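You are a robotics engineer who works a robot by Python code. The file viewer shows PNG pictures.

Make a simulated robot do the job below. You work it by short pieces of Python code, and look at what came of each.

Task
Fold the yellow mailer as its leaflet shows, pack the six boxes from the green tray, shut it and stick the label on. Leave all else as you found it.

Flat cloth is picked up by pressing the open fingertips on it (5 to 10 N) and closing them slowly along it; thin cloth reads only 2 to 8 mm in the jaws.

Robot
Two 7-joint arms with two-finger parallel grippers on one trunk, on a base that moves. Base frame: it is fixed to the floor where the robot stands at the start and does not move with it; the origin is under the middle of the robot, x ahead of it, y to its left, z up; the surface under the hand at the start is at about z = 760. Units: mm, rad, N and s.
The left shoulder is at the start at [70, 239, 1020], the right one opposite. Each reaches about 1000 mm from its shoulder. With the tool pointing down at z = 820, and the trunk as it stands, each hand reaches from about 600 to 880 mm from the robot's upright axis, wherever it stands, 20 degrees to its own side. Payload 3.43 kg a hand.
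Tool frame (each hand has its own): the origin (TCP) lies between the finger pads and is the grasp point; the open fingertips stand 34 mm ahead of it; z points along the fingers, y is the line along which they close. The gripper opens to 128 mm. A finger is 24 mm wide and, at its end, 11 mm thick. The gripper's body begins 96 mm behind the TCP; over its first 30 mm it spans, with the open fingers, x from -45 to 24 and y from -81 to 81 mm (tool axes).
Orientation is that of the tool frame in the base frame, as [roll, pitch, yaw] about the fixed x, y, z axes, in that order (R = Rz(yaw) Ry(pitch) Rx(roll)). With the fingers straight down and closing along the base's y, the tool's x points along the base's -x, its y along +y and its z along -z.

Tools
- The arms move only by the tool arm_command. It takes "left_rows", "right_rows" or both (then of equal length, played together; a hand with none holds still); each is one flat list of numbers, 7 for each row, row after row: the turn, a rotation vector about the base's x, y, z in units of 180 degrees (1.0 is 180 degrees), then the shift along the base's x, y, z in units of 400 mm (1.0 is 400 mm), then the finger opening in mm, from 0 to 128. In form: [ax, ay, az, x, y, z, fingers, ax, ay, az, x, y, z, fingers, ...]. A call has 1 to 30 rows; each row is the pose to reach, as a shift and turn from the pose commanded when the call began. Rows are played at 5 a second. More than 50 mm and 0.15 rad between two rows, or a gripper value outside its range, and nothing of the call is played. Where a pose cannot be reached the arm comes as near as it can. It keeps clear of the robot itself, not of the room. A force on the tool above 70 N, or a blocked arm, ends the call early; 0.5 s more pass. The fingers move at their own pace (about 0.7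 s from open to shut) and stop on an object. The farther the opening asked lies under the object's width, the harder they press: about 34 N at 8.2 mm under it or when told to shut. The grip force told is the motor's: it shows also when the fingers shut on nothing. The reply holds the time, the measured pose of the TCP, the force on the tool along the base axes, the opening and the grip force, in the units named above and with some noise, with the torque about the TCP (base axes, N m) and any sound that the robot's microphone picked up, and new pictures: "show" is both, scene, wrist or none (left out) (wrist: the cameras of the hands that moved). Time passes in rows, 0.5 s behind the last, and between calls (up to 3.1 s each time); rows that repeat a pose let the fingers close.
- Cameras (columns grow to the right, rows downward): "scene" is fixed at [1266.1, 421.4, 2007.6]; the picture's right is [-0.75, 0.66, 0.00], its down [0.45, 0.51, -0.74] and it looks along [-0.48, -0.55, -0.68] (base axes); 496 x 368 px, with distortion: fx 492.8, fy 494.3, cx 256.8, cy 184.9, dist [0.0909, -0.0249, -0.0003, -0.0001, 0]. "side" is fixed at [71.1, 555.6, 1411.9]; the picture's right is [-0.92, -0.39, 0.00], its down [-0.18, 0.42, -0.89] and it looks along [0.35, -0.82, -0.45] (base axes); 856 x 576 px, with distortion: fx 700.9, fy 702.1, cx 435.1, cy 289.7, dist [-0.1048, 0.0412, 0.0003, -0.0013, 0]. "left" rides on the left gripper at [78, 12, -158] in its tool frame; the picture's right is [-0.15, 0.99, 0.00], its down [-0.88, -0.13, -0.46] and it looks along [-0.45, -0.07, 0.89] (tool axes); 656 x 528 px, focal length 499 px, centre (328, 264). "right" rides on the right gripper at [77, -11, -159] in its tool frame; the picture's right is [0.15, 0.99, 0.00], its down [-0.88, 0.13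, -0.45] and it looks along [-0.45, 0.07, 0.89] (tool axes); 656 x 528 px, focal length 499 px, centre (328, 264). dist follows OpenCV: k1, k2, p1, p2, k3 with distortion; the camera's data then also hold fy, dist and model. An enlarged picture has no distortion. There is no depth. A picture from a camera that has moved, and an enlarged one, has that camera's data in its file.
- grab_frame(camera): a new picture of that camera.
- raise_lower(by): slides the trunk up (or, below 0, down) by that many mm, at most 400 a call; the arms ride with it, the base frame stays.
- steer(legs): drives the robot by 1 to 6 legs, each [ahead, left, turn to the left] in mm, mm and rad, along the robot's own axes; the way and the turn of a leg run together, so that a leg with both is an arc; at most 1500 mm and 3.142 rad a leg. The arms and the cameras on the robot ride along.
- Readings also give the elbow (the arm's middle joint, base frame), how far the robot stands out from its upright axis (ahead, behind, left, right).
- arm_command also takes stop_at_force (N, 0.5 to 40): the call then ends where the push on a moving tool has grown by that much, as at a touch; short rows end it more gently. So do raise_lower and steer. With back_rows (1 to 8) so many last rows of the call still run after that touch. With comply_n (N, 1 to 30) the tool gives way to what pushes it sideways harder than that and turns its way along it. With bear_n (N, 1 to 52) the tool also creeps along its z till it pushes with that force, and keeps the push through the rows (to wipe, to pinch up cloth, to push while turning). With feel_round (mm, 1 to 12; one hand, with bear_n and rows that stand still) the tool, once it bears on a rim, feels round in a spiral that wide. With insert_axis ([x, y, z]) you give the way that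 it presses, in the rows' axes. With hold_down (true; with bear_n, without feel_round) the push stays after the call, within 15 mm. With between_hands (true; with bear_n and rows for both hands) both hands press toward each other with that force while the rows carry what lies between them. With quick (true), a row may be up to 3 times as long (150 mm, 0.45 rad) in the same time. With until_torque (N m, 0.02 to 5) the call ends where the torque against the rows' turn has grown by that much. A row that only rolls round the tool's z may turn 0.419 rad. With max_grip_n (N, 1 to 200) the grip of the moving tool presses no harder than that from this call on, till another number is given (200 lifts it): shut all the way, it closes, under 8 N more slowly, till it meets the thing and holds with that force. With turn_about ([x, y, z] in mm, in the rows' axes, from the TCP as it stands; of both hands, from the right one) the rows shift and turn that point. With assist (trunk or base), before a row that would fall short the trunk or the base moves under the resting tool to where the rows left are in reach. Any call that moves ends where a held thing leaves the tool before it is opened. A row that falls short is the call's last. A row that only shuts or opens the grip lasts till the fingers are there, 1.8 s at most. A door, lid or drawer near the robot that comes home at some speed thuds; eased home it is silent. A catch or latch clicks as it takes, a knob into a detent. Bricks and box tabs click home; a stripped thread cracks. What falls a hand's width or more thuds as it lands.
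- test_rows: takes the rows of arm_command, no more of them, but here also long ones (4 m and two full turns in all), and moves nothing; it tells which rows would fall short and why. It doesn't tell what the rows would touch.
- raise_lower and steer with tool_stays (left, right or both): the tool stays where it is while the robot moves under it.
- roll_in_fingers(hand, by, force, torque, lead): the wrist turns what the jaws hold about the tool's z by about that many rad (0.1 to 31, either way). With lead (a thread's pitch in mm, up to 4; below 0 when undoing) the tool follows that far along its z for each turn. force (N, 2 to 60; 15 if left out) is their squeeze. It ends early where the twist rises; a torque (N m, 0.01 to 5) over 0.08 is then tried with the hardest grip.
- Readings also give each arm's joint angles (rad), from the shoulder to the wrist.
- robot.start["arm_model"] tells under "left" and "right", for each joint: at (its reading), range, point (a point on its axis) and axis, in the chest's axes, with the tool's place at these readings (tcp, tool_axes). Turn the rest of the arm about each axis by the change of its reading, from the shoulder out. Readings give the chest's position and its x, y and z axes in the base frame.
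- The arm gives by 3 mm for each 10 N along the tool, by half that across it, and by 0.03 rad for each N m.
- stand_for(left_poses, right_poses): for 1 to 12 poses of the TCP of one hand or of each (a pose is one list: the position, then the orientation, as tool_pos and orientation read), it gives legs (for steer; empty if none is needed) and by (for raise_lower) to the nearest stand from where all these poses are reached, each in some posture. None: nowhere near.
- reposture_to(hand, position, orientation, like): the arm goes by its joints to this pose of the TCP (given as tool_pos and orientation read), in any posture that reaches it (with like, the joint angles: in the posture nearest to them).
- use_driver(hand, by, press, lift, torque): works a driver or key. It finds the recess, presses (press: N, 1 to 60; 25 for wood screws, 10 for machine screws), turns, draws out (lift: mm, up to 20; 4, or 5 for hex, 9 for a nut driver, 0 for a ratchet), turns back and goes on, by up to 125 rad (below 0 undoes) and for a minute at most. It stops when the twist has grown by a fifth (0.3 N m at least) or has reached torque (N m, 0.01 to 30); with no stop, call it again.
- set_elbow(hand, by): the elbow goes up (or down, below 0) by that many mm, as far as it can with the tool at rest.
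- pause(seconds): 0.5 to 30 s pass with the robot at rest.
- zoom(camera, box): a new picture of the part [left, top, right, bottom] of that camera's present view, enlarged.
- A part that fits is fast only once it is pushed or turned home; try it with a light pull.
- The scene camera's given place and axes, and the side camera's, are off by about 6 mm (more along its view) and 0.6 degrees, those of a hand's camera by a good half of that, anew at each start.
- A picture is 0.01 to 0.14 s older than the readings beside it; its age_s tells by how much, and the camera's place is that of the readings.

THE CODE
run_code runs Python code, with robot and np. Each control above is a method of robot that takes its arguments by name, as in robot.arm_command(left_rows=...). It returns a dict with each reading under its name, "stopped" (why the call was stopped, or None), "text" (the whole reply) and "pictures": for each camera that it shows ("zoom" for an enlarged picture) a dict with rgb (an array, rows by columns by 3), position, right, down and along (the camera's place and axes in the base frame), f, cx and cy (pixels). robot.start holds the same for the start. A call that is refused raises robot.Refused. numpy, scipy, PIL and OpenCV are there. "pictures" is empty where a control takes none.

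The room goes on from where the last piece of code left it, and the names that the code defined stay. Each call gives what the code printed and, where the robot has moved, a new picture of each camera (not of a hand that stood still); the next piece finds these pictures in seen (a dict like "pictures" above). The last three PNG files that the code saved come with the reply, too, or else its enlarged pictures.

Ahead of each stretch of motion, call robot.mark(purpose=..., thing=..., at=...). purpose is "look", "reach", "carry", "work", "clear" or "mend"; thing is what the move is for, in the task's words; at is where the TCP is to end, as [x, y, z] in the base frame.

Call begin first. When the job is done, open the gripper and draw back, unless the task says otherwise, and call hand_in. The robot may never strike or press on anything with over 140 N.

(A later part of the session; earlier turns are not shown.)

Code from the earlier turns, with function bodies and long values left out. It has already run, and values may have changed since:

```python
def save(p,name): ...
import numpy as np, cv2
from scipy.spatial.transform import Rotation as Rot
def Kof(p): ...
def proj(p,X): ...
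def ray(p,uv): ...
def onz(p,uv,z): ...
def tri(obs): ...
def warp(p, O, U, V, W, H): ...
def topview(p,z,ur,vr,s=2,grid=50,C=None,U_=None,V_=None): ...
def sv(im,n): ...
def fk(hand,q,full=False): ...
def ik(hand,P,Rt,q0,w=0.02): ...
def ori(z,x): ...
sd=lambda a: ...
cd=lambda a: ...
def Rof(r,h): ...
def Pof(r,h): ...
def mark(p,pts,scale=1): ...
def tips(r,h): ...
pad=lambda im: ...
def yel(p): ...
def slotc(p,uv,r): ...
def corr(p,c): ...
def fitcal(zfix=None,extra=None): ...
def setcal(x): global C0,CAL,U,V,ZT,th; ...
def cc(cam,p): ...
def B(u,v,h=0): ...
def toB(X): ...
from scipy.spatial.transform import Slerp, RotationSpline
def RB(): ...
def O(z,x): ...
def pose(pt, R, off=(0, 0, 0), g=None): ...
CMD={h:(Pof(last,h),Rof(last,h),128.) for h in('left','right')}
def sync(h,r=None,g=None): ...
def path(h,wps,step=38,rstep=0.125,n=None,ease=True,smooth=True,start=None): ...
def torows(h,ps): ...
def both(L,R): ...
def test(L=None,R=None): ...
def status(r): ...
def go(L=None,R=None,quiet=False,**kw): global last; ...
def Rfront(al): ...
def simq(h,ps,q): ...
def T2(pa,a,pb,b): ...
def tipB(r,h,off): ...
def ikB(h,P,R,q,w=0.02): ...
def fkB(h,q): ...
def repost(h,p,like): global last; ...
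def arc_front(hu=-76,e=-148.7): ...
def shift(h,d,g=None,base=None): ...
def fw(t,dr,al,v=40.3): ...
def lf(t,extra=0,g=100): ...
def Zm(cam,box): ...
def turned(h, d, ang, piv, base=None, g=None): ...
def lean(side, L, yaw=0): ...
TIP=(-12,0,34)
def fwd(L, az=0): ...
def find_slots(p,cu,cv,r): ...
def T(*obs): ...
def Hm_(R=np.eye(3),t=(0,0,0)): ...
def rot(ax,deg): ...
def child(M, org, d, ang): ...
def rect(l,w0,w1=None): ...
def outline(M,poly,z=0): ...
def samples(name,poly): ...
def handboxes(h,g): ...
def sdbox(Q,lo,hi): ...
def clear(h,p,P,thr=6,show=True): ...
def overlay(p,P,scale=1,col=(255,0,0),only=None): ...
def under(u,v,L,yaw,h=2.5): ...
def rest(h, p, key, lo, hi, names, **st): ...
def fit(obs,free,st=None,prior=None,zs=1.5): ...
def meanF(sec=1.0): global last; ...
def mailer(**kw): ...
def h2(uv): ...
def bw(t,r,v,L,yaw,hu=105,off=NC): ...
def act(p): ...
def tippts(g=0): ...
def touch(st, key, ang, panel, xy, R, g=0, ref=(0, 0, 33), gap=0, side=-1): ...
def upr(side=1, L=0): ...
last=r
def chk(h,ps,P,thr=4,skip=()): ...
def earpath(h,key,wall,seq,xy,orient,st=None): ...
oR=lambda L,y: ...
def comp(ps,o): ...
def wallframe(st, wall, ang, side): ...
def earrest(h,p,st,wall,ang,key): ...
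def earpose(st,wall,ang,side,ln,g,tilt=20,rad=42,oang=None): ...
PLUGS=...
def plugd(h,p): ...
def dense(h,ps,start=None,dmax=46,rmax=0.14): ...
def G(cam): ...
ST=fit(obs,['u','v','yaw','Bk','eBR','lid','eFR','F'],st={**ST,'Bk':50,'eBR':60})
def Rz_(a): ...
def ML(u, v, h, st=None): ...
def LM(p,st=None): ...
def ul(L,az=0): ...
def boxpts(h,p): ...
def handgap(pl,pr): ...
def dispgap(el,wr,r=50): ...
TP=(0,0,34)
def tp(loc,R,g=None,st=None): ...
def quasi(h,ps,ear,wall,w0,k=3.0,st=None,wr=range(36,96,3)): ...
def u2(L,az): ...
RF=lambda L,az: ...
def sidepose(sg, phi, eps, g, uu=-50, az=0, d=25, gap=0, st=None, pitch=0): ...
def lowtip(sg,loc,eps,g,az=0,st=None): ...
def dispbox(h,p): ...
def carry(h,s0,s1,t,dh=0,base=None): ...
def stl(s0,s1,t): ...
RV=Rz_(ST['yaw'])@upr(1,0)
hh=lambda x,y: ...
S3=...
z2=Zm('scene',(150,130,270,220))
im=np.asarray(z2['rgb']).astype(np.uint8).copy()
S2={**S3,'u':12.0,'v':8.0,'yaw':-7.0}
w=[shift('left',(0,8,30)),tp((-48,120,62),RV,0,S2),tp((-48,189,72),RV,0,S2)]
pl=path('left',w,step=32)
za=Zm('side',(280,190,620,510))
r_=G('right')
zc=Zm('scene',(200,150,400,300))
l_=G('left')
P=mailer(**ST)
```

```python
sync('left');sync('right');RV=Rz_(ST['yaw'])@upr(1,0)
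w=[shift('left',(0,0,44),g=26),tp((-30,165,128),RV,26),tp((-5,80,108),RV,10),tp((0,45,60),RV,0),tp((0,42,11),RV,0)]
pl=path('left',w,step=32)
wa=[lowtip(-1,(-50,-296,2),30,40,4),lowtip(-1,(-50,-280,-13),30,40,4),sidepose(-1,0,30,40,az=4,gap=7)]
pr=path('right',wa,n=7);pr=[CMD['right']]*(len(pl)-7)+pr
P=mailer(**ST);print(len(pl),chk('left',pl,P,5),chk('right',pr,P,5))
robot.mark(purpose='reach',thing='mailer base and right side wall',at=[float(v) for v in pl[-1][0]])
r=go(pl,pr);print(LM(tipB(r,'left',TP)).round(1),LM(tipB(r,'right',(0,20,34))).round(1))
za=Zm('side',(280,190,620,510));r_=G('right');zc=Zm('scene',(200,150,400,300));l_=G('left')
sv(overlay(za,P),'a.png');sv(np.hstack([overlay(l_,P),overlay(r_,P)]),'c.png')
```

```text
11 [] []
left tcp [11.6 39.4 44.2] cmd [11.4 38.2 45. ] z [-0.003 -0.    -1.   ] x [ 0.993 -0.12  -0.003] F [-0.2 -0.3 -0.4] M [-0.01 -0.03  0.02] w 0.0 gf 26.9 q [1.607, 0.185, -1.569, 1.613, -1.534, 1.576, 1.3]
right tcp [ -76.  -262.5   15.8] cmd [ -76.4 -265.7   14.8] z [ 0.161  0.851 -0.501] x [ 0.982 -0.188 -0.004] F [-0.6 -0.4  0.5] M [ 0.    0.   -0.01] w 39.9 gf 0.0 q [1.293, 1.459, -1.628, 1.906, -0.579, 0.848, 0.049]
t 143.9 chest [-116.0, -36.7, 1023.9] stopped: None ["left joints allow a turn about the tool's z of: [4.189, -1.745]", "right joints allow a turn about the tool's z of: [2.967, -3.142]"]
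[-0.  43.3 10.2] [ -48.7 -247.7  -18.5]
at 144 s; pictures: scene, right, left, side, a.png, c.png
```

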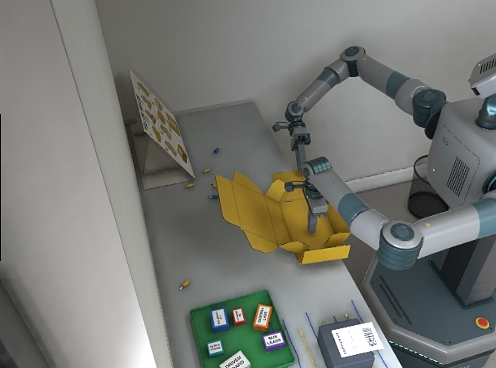

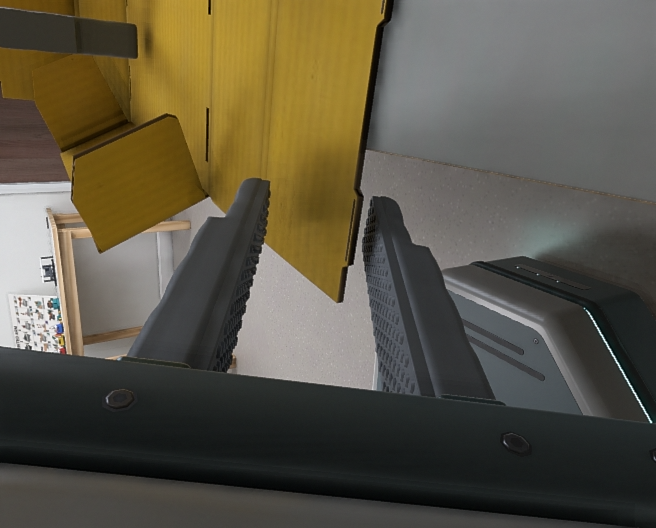

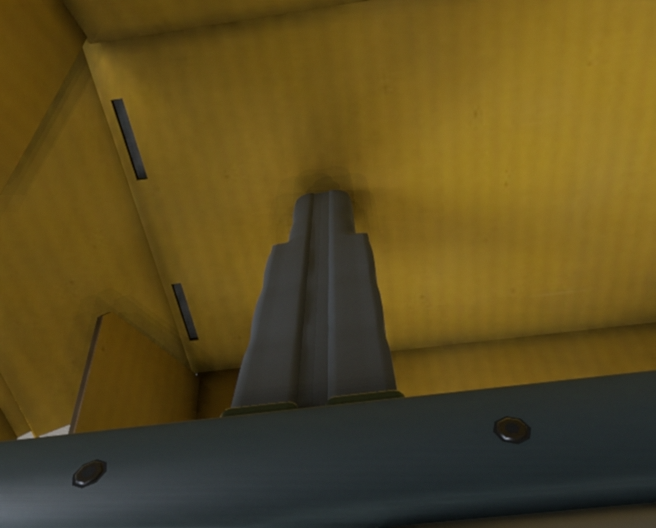

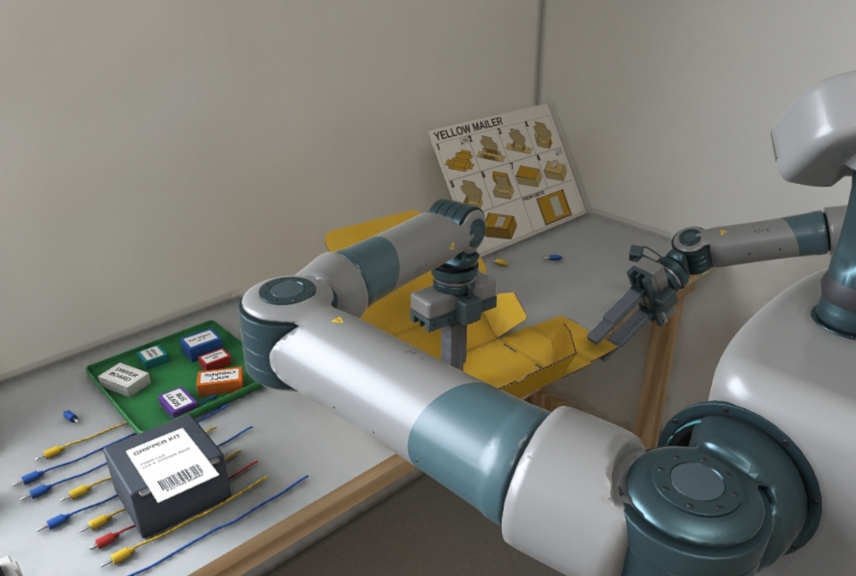

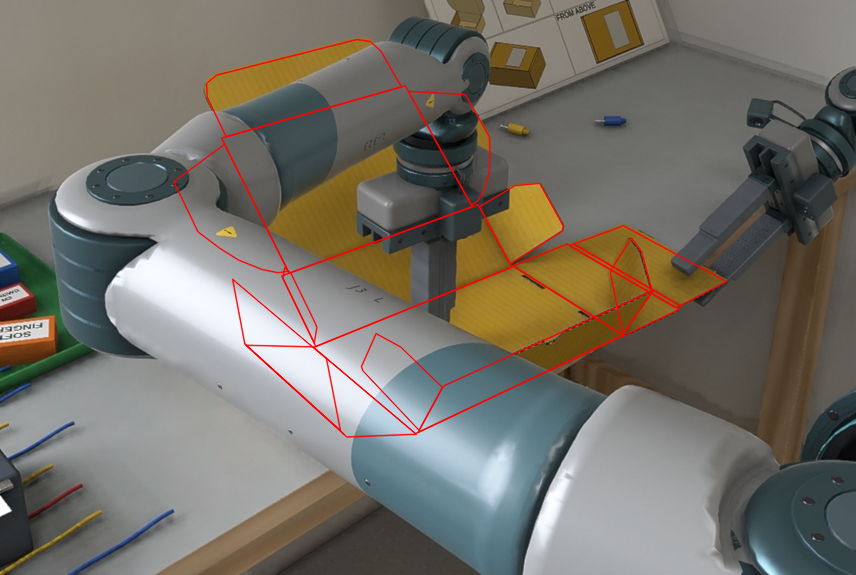

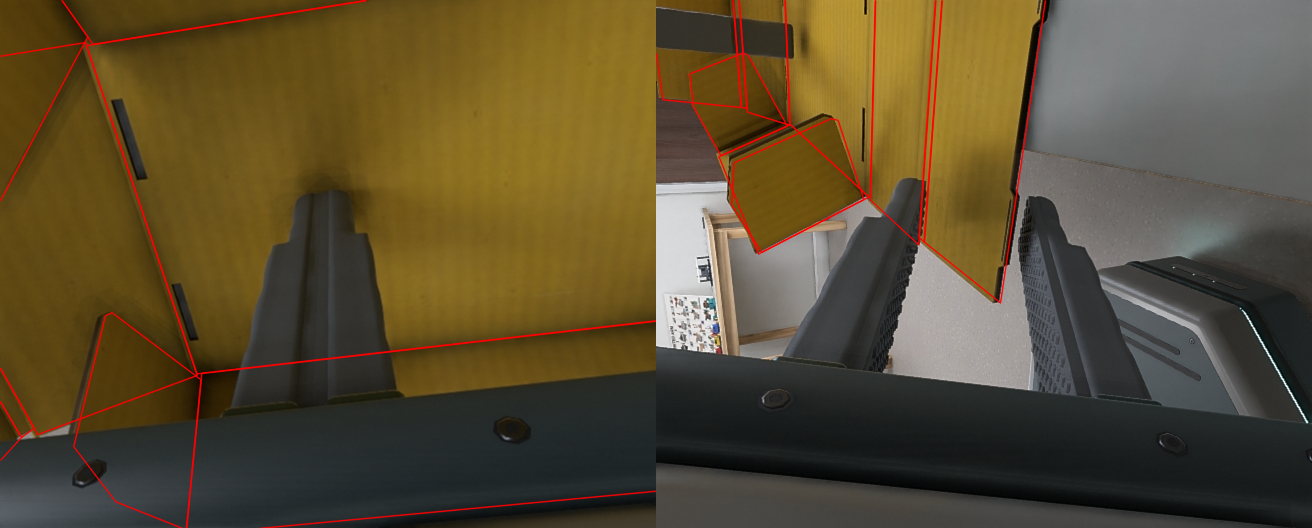

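```python
sync('left')
robot.mark(purpose='work',thing='mailer base (hold down)',at=[float(v) for v in shift('left',(0,0,-7))[0]])
r=go([shift('left',(0,0,-4)),shift('left',(0,0,-6.5)),shift('left',(0,0,-6.5))],bear_n=26,insert_axis=[0,0,-1],hold_down=True,quiet=True)
print(r['stopped'],r['left_contact_force'],LM(tipB(r,'left',TP)).round(1))
sync('right')
sq=[(0,30,40,4),(10,35,38,4),(22,42,36,3),(35,49,34,2),(48,56,32,1),(62,64,30,0),(75,72,28,0),(86,78,26,0),(93,82,24,0)]
wl=[sidepose(-1,ph,e,g,az=az) for ph,e,g,az in sq]
b=path('right',wl,step=22);print(min(handgap(CMD['left'],p) for p in b))
robot.mark(purpose='work',thing='right side wall',at=[float(v) for v in b[-1][0]])
r=go(None,b);print(LM(tipB(r,'right',(0,12,34))).round(1))
P=mailer(**{**ST,'oR':93,'eFR':92,'eBR':92})
za=Zm('side',(280,190,620,510));r_=G('right');zc=Zm('scene',(200,150,400,300));l_=G('left')
sv(overlay(za,P),'a.png');sv(np.hstack([overlay(l_,P),overlay(r_,P)]),'c.png');sv(overlay(zc,P,2),'b.png')
```

```text
None [-1.0, 2.0, 26.5] [ 0.5 43.4  4.7]
41.0
left tcp [12.1 39.6 38.7] cmd [12.  39.7 38.7] z [-0.    -0.003 -1.   ] x [ 0.993 -0.12   0.   ] F [-1.1  3.1 25.9] M [0.07 0.07 0.01] w 0.0 gf 27.1 q [1.595, 0.183, -1.576, 1.609, -1.548, 1.566, 1.299]
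right tcp [ -56.9 -105.5  162.8] cmd [ -56.7 -104.8  163.7] z [ 0.021  0.14  -0.99 ] x [ 0.992 -0.123  0.004] F [-0.7 -1.6  1.2] M [-0.05  0.01 -0.02] w 24.7 gf 0.4 q [1.895, 0.82, -1.602, 2.072, -1.258, 1.504, 1.389]
t 148.6 chest [-118.3, -35.2, 1023.2] stopped: None ['left_still pressing with: 26', "right joints allow a turn about the tool's z of: [1.92, -4.363]"]
[ -50.  -116.1  127.5]
at 149 s; pictures: scene, right, left, side, a.png, c.png, b.png
```

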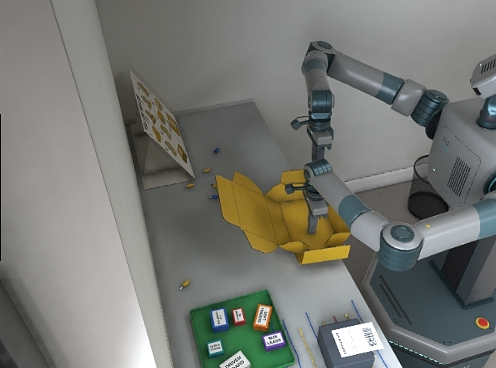

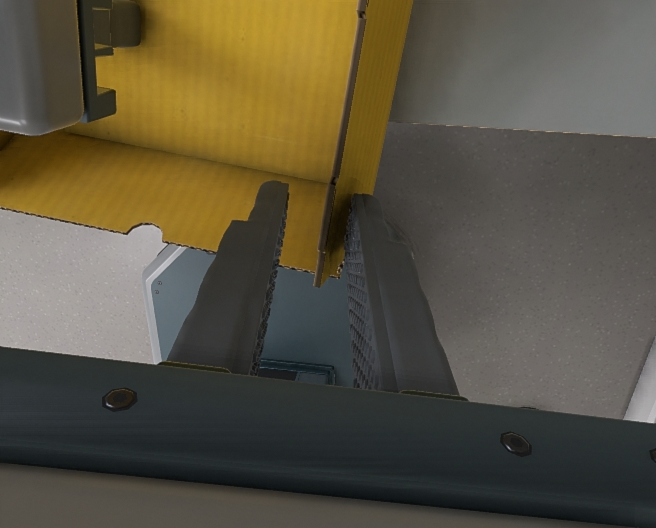

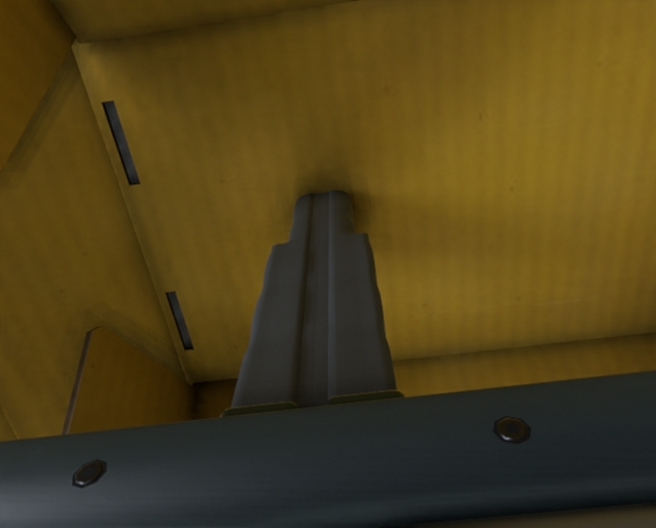

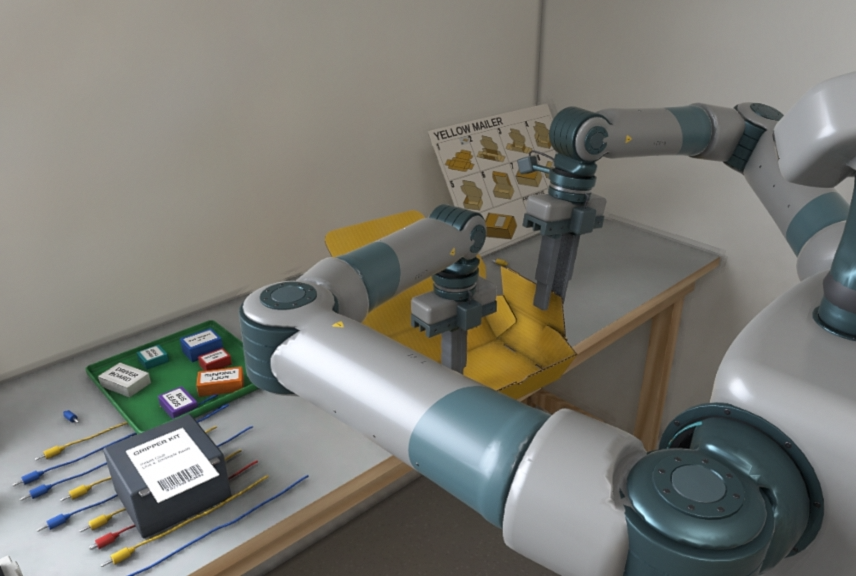

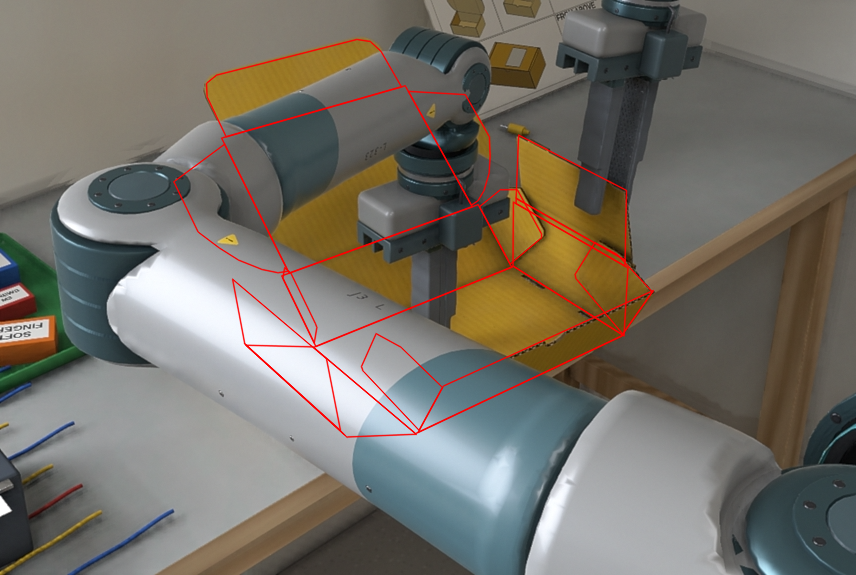

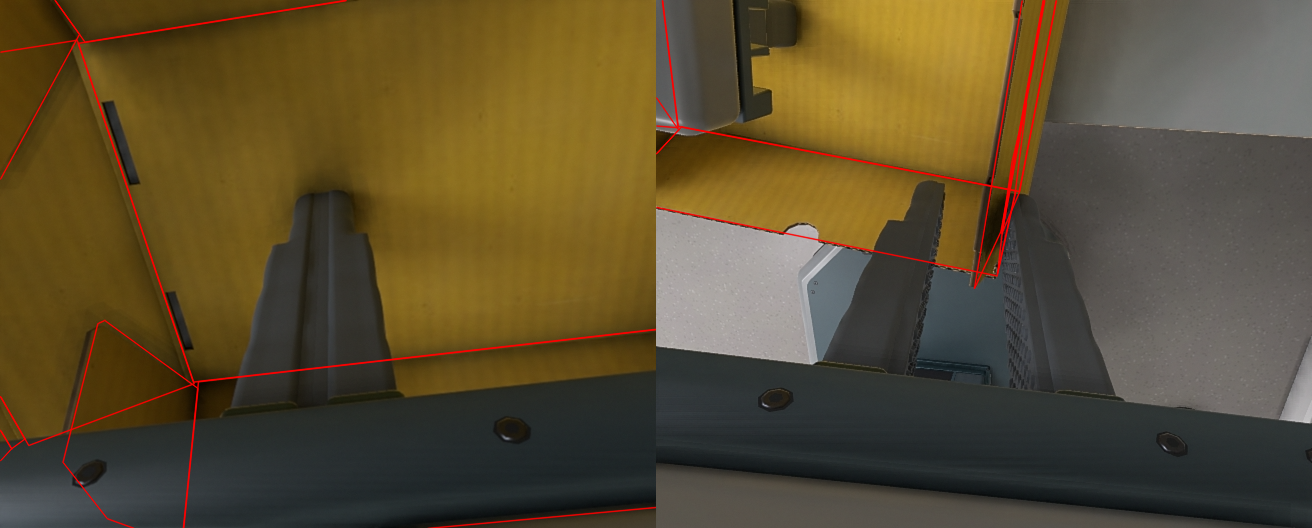

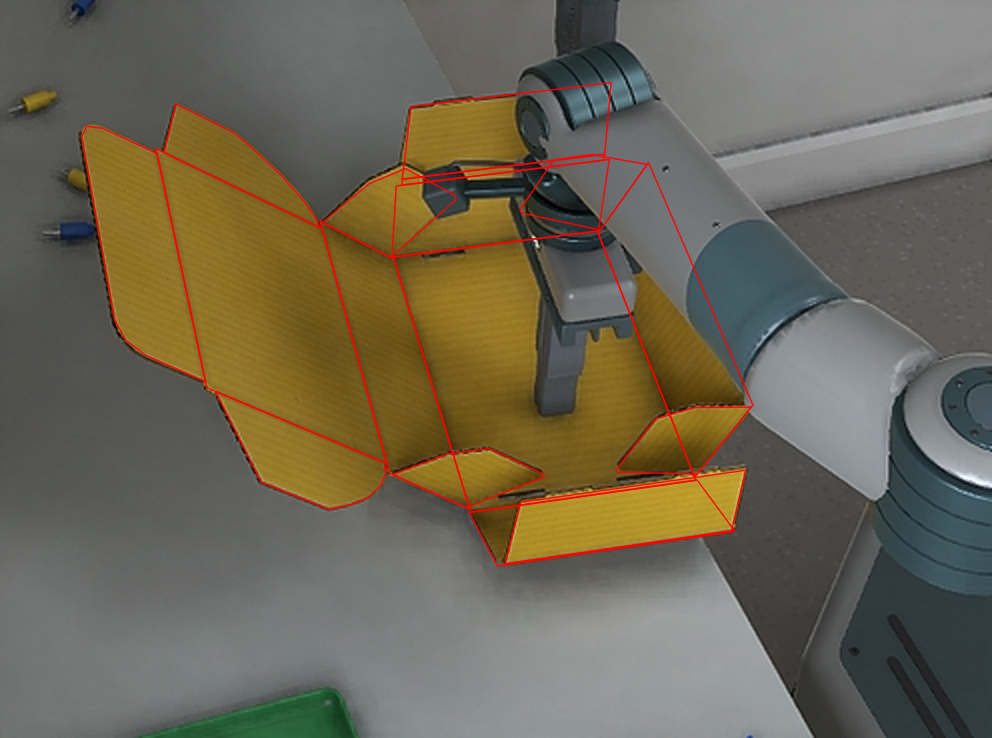

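```python
def eargrip(th_,e,g,L=30,s=42,r0=8.5,back=0,st=None):
    st=st or ST;M=mailer(**{**st,'Bk':th_,'eBL':e})['eBL'][0];t=M[:3,0];r_=-M[:3,1]
    z=-r_*cd(L)-t*sd(L);R=O(z,-t*cd(L)+r_*sd(L))
    return pose(M[:3,3]+t*s+r_*r0-z*back,R,TP,g)
ST.update(oR=76,eFR=84,eBR=80)
def show(h,p,st,skip=()):
    c=[x for x in clear(h,p,mailer(**st),8) if x[0] not in skip];return c
pR=sidepose(-1,76,76,3)
for th_,e,bk in[(41,70,75),(41,70,0),(50,80,0),(60,92,0),(70,104,0),(80,111,0),(89,113,0)]:
    p=eargrip(th_,e,3 if bk==0 else 24,back=bk);st={**ST,'Bk':th_,'eBL':e}
    print(th_,e,LM(toB(p[0]+p[1]@TP)).round(),show('left',p,st,['eBL']),handgap(p,pR),show('right',pR,st,['iR']),simq('left',[p]*2,last['left_joint angles'])[-1])
pre=eargrip(41,70,24,back=75)
sl_=Slerp([0,1],Rot.from_matrix([CMD['left'][1],pre[1]]))
w=[tp((2,46,50),sl_(.1).as_matrix(),4),tp((25,80,118),sl_(.55).as_matrix(),16),eargrip(41,70,24,back=92)]
pl=path('left',w,step=34);print(len(pl),chk('left',[shift('left',(0,0,-10),base=p) for p in pl[1:]],mailer(**ST),6),min(handgap(p,pR) for p in pl));t=test(pl)
```

```text
41 70 [ 83. 145. 106.] [] 230.0 [] (array([ 1.72,  0.13, -1.63,  0.81, -1.09,  1.85,  0.34]), np.float64(0.0), array([-77., 349., 325.]), array([205., 165., 355.]))
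41 70 [ 57. 132.  37.] [] 222.0 [] (array([ 1.6 ,  0.2 , -1.57,  1.03, -1.18,  1.75,  0.46]), np.float64(0.0), array([-76., 379., 278.]), array([178., 155., 285.]))
50 80 [ 50. 125.  34.] [] 189.0 [] (array([ 1.63,  0.26, -1.58,  1.29, -1.32,  1.64,  0.77]), np.float64(0.0), array([-80., 402., 288.]), array([123., 132., 299.]))
60 92 [ 44. 117.  30.] [] 160.0 [] (array([ 1.67,  0.27, -1.62,  1.5 , -1.48,  1.57,  1.12]), np.float64(0.0), array([-82., 407., 303.]), array([ 65., 102., 300.]))
70 104 [ 41. 108.  23.] [] 125.0 [] (array([ 1.7 ,  0.24, -1.68,  1.64, -1.64,  1.55,  1.49]), np.float64(0.0), array([-81., 395., 314.]), array([ 14.,  71., 288.]))
80 111 [ 39. 103.  16.] [] 96.0 [] (array([ 1.69,  0.23, -1.72,  1.77, -1.81,  1.56,  1.77]), np.float64(0.0), array([-80., 388., 312.]), array([-30.,  56., 269.]))
89 113 [ 38. 102.  10.] [('base', 'f+', 1.8), ('base', 'f-', 1.9), ('table', 'f+', 4.5), ('table', 'f-', 4.6)] 90.0 [] (array([ 1.67,  0.23, -1.74,  1.89, -1.99,  1.59,  1.95]), np.float64(0.0), array([-79., 389., 301.]), array([-69.,  55., 247.]))
9 [] 92.0
every row is in reach
at 149 s; pictures: scene, side
```

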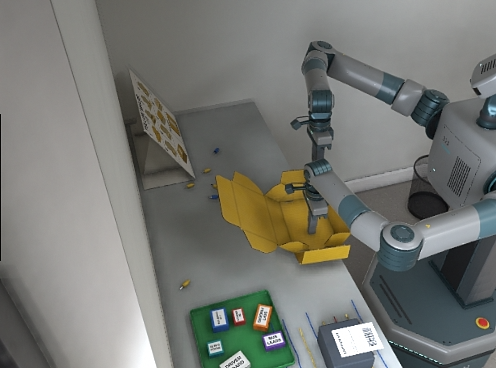

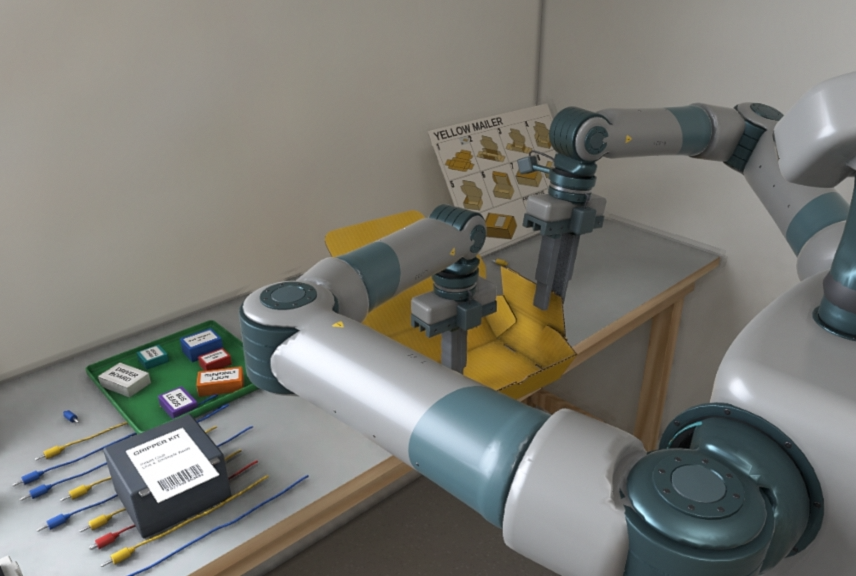

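```python
sync('right')
pr=path('right',[sidepose(-1,85,80,10),sidepose(-1,76,76,3)],n=3);pr=[(p[0],p[1],g) for p,g in zip(pr,(12,0,0))];pr+=[pr[-1]]
robot.mark(purpose='work',thing='right side wall (steady it)',at=[float(v) for v in pr[-1][0]])
r=go(None,pr,max_grip_n=13,quiet=True);print(r['right_grip_width'],r['right_grip_force'],r['right_contact_force'])
robot.mark(purpose='reach',thing='left back ear',at=[float(v) for v in pl[-1][0]])
r=go(pl);print(LM(tipB(r,'left',TP)).round(1))
P=mailer(**ST)
za=Zm('side',(280,190,620,510));r_=G('right');zc=Zm('scene',(200,150,400,300));l_=G('left')
sv(overlay(za,P),'a.png');sv(np.hstack([overlay(l_,P),overlay(r_,P)]),'c.png');sv(overlay(zc,P,2),'b.png')
```

```text
2.6 16.1 [0.8, -1.5, 0.8]
left tcp [125.6 137.9 138.7] cmd [125.3 136.9 152.7] z [-0.368 -0.124 -0.921] x [ 0.865 -0.409 -0.291] F [-1.3  0.4  0. ] M [-0.01 -0.01 -0.02] w 23.9 gf 0.1 q [1.688, 0.14, -1.522, 0.808, -1.18, 1.901, 0.349]
right tcp [ -61.8 -155.3  155.8] cmd [ -63.  -155.6  157.7] z [ 0.034  0.236 -0.971] x [ 0.992 -0.125  0.004] F [-0.4  0.1  0.1] M [ 0.01  0.01 -0.02] w 2.6 gf 16.3 q [1.854, 0.995, -1.567, 2.11, -1.25, 1.464, 1.264]
t 152.7 chest [-115.2, -37.1, 1022.7] stopped: None ["left joints allow a turn about the tool's z of: [3.316, -2.793]"]
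[ 89.2 149.3 107.4]
at 153 s; pictures: scene, right, left, side, a.png, c.png, b.png
```

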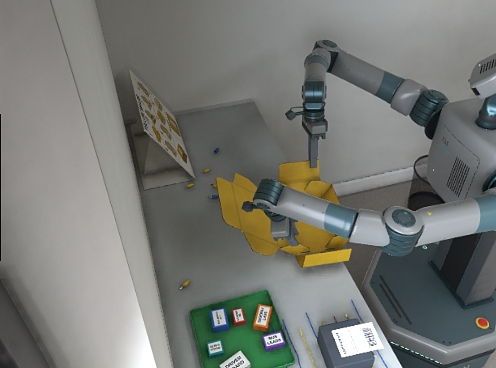

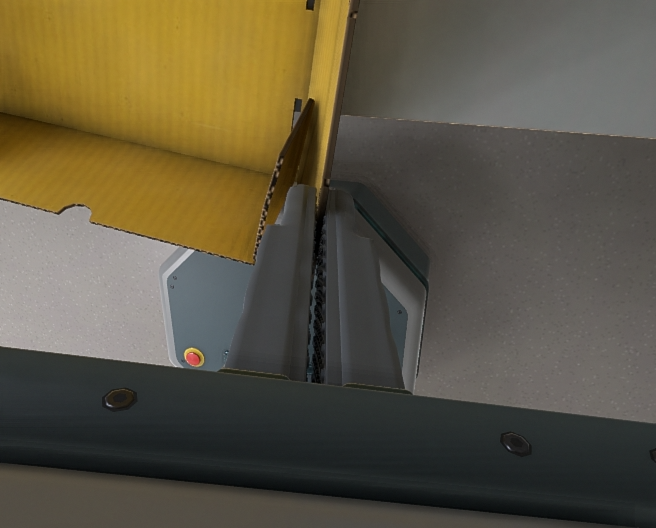

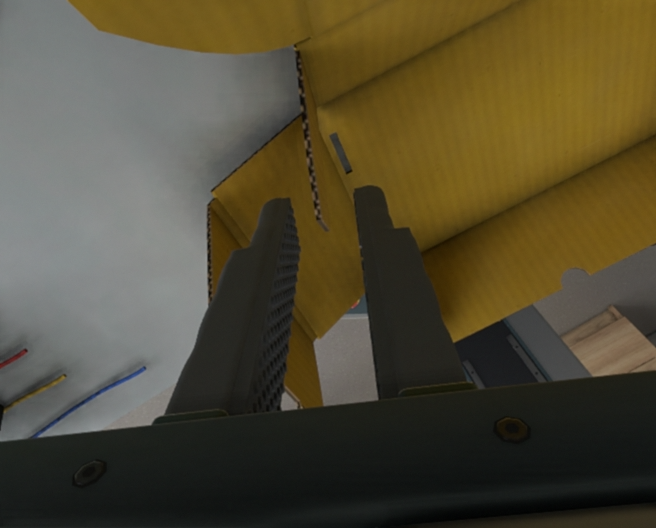

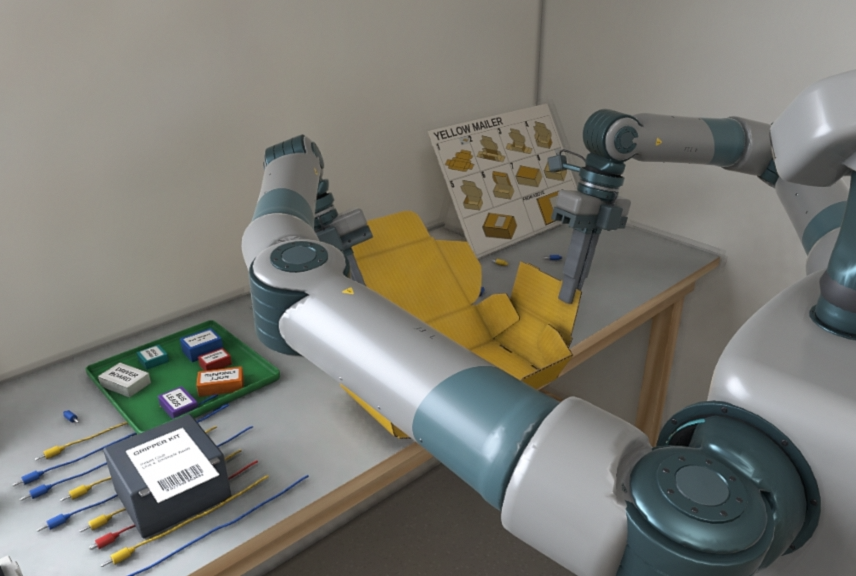

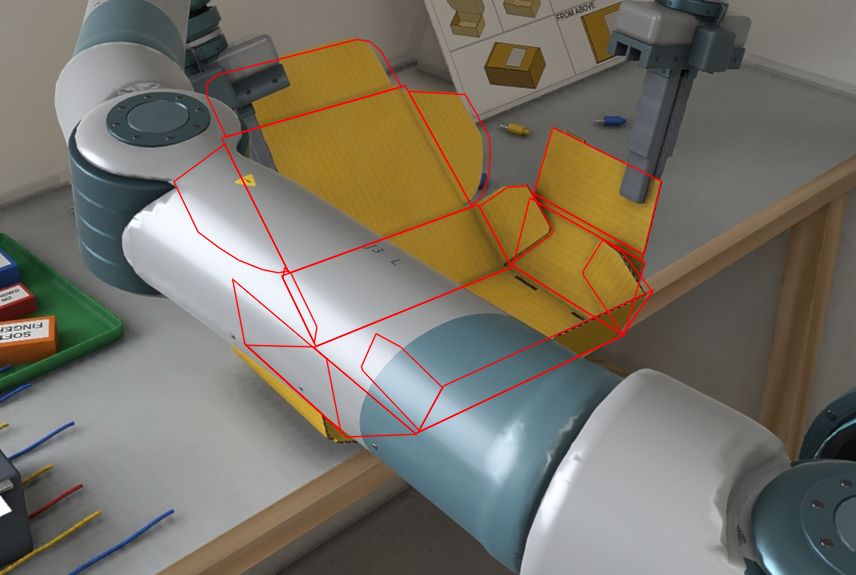

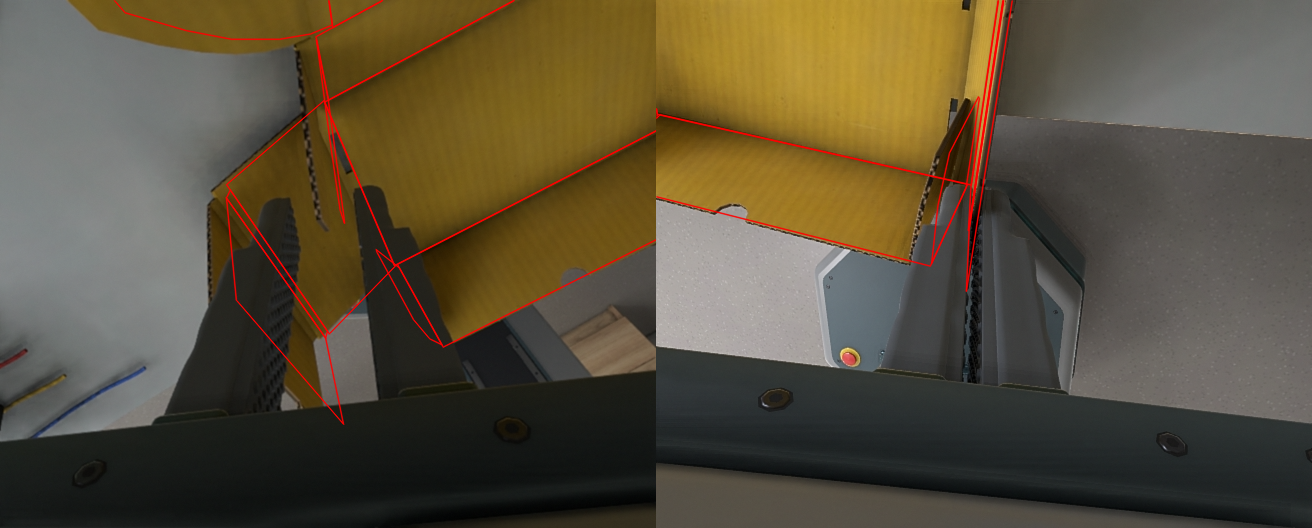

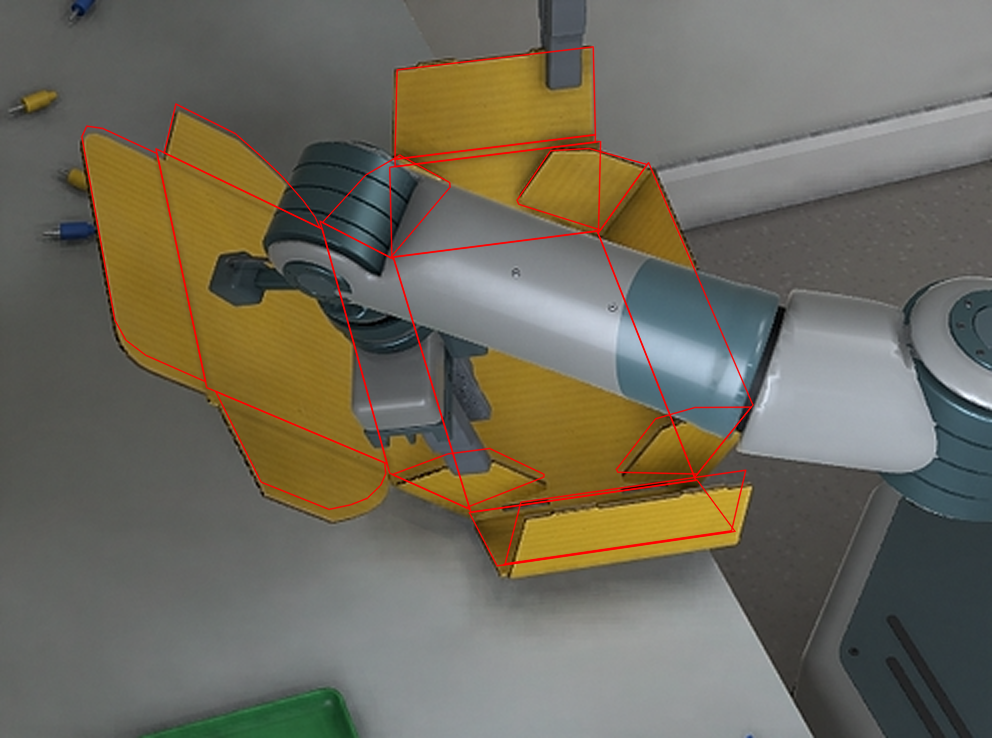

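```python
ST.update(fit([(l_,'base',(40.4,114.45),(341,153)),(za,'base',(40.4,-114.45),(526,284)),(za,'base',(-40.4,-114.45),(577,316)),(l_,'eBL',(0,-70.5),(298,50),0),(l_,'eBL',(72,-56),(319,218),0),(l_,'eBL',(71,-5),(326,228),0),(zc,'eBL',(72,-56),hh(497,463),0),(zc,'eBL',(71,-5),hh(545,484),0),(zc,'dR',(64,120),hh(178,111),0),(r_,'F',(72.5,118),(255,262),0),(r_,'F',(72.5,0),(74,212),0),(l_,'F',(72.5,0),(576,276),0),(l_,'oL',(74.5,-77.5),(213,191),0)],['u','v','yaw','Bk','F','eBL','oL'],ST))
ST.update(oR=69,s1R=4,s2R=3)
P=mailer(**ST)
sv(np.hstack([overlay(l_,P),overlay(r_,P)]),'c.png');sv(overlay(zc,P,2),'b.png')
```

```text
{'u': 8.6, 'v': 6.1, 'yaw': -7.2, 'Bk': 41.7, 'F': 65.7, 'eBL': 69.8, 'oL': 26.4} res [0.8 1.2 7.  1.2 0.4 0.3 3.4 2.8 0.7 2.6 1.4 1.7 0.9]
at 153 s; pictures: c.png, b.png
```

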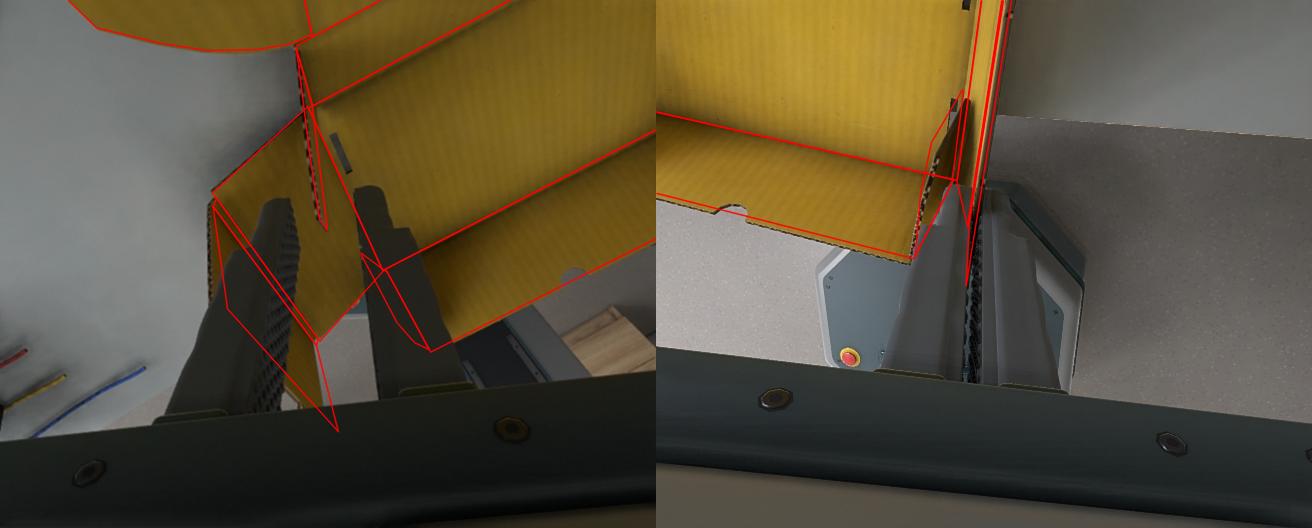

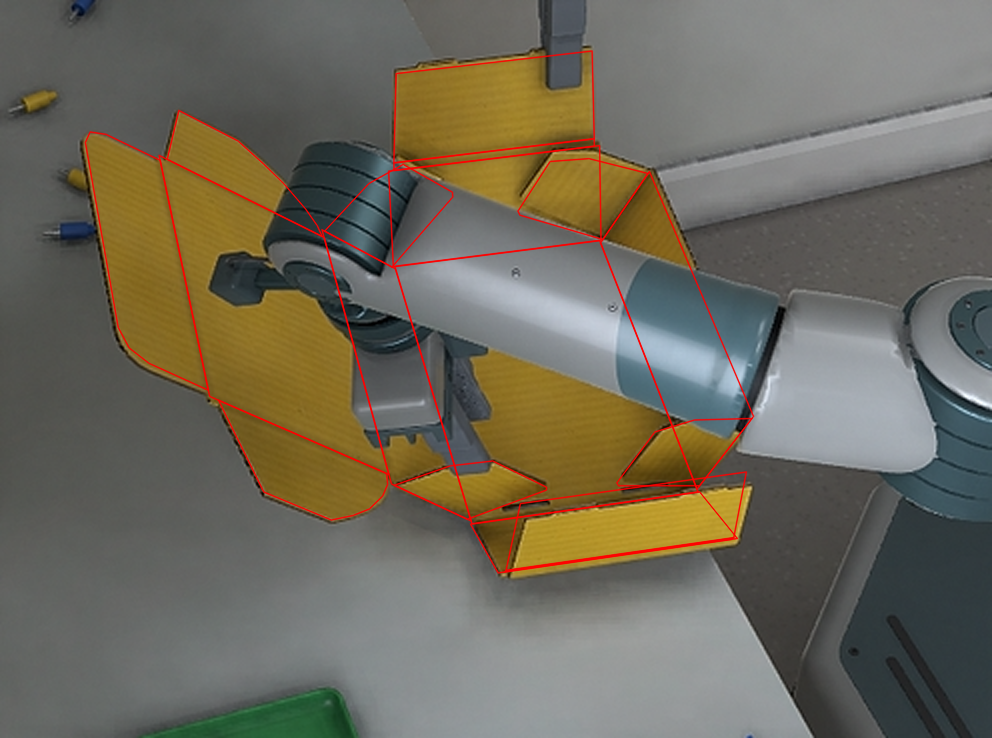

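```python
sync('left')
gp=eargrip(41.7,70,20,r0=7.5)
pl=path('left',[eargrip(41.7,70,24,r0=7.5,back=62),gp],step=24)
pl+=[(gp[0],gp[1],0)]
robot.mark(purpose='reach',thing='left back ear',at=[float(v) for v in gp[0]])
r=go(pl,max_grip_n=14);print(LM(tipB(r,'left',TP)).round(1),LM(toB(gp[0]+gp[1]@TP)).round(1))
sv(overlay(G('left'),mailer(**ST)),'c.png')
```

```text
left tcp [ 91.5 132.   65.5] cmd [ 92.7 134.8  67.1] z [-0.352 -0.127 -0.927] x [ 0.873 -0.403 -0.276] F [0.1 0.3 0.2] M [-0.02 -0.04  0.07] w 2.4 gf 14.0 q [1.59, 0.243, -1.536, 1.096, -1.213, 1.747, 0.49]
right tcp [ -61.8 -155.4  155.4] cmd [ -63.  -155.6  157.7] z [ 0.033  0.236 -0.971] x [ 0.992 -0.125  0.003] F [-1.7 -0.4  0.3] M [ 0.01  0.11 -0.04] w 2.6 gf 15.8 q [1.854, 0.995, -1.567, 2.108, -1.248, 1.466, 1.262]
t 155.6 chest [-115.1, -37.0, 1022.7] stopped: None ["left joints allow a turn about the tool's z of: [3.491, -2.618]"]
[ 55.2 129.5  34. ] [ 55.9 132.4  35.6]
at 156 s; pictures: scene, left, side, c.png
```

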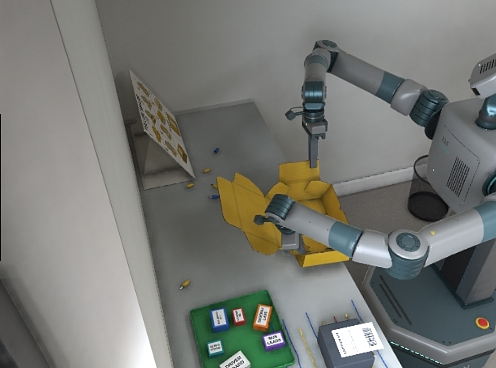

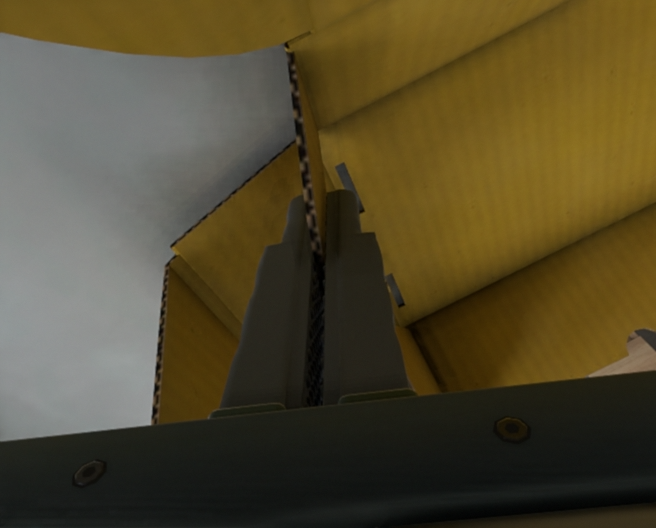

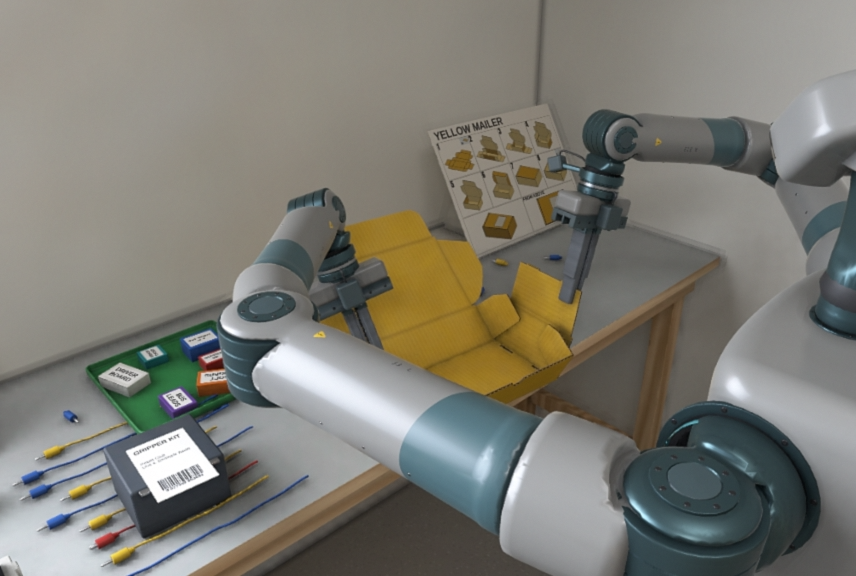

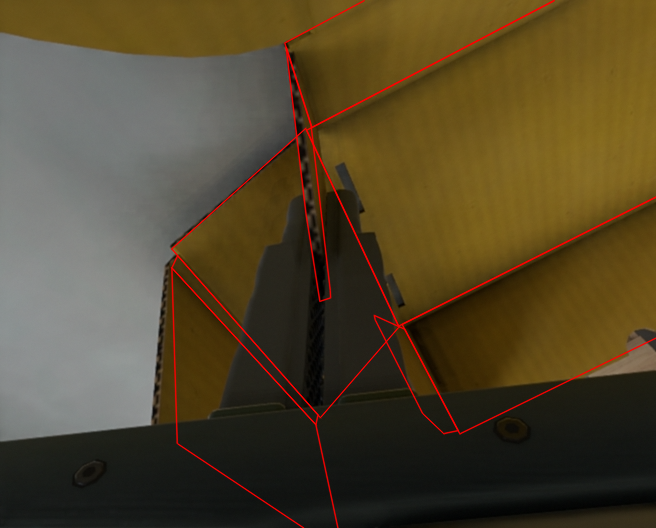

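```python
ts=np.linspace(0,1,14)[1:];ts=0.5*ts+0.5*ts*ts*(3-2*ts)
pl=[eargrip(41.7+(88.5-41.7)*t,70+43*(1-(1-t)**1.6),0,r0=7.5) for t in ts]
robot.mark(purpose='work',thing='back wall (hold upright)',at=[float(v) for v in pl[-1][0]])
r=go(pl,stop_at_force=18);print(LM(tipB(r,'left',TP)).round(1),LM(tipB(r,'left',TIP)).round(1))
ST.update(Bk=88.5,eBL=113,eBR=88)
P=mailer(**ST)
za=Zm('side',(280,150,640,490));r_=G('right');zc=Zm('scene',(200,130,400,280));l_=G('left')
sv(overlay(za,P),'a.png');sv(np.hstack([overlay(l_,P),overlay(r_,P)]),'c.png');sv(overlay(zc,P,2),'b.png')
```

```text
left tcp [44.1 95.9 40.7] cmd [43.6 97.4 39.6] z [ 0.451  0.142 -0.881] x [0.85  0.235 0.472] F [ 1.5  0.  -0.3] M [0.08 0.13 0.03] w 2.8 gf 14.2 q [1.742, 0.237, -1.813, 1.904, -1.941, 1.52, 1.97]
right tcp [ -61.6 -155.2  155.4] cmd [ -63.  -155.6  157.7] z [ 0.033  0.235 -0.971] x [ 0.993 -0.119  0.005] F [ 0.6 -0.8  1.2] M [-0.05 -0.11  0.09] w 2.6 gf 15.7 q [1.864, 0.993, -1.587, 2.107, -1.246, 1.457, 1.255]
t 159.3 chest [-116.3, -36.8, 1024.2] stopped: None ["left joints allow a turn about the tool's z of: [5.061, -1.222]"]
[ 38.6 100.3  10.7] [28.8 96.2  5.1]
at 159 s; pictures: scene, left, side, a.png, c.png, b.png
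```

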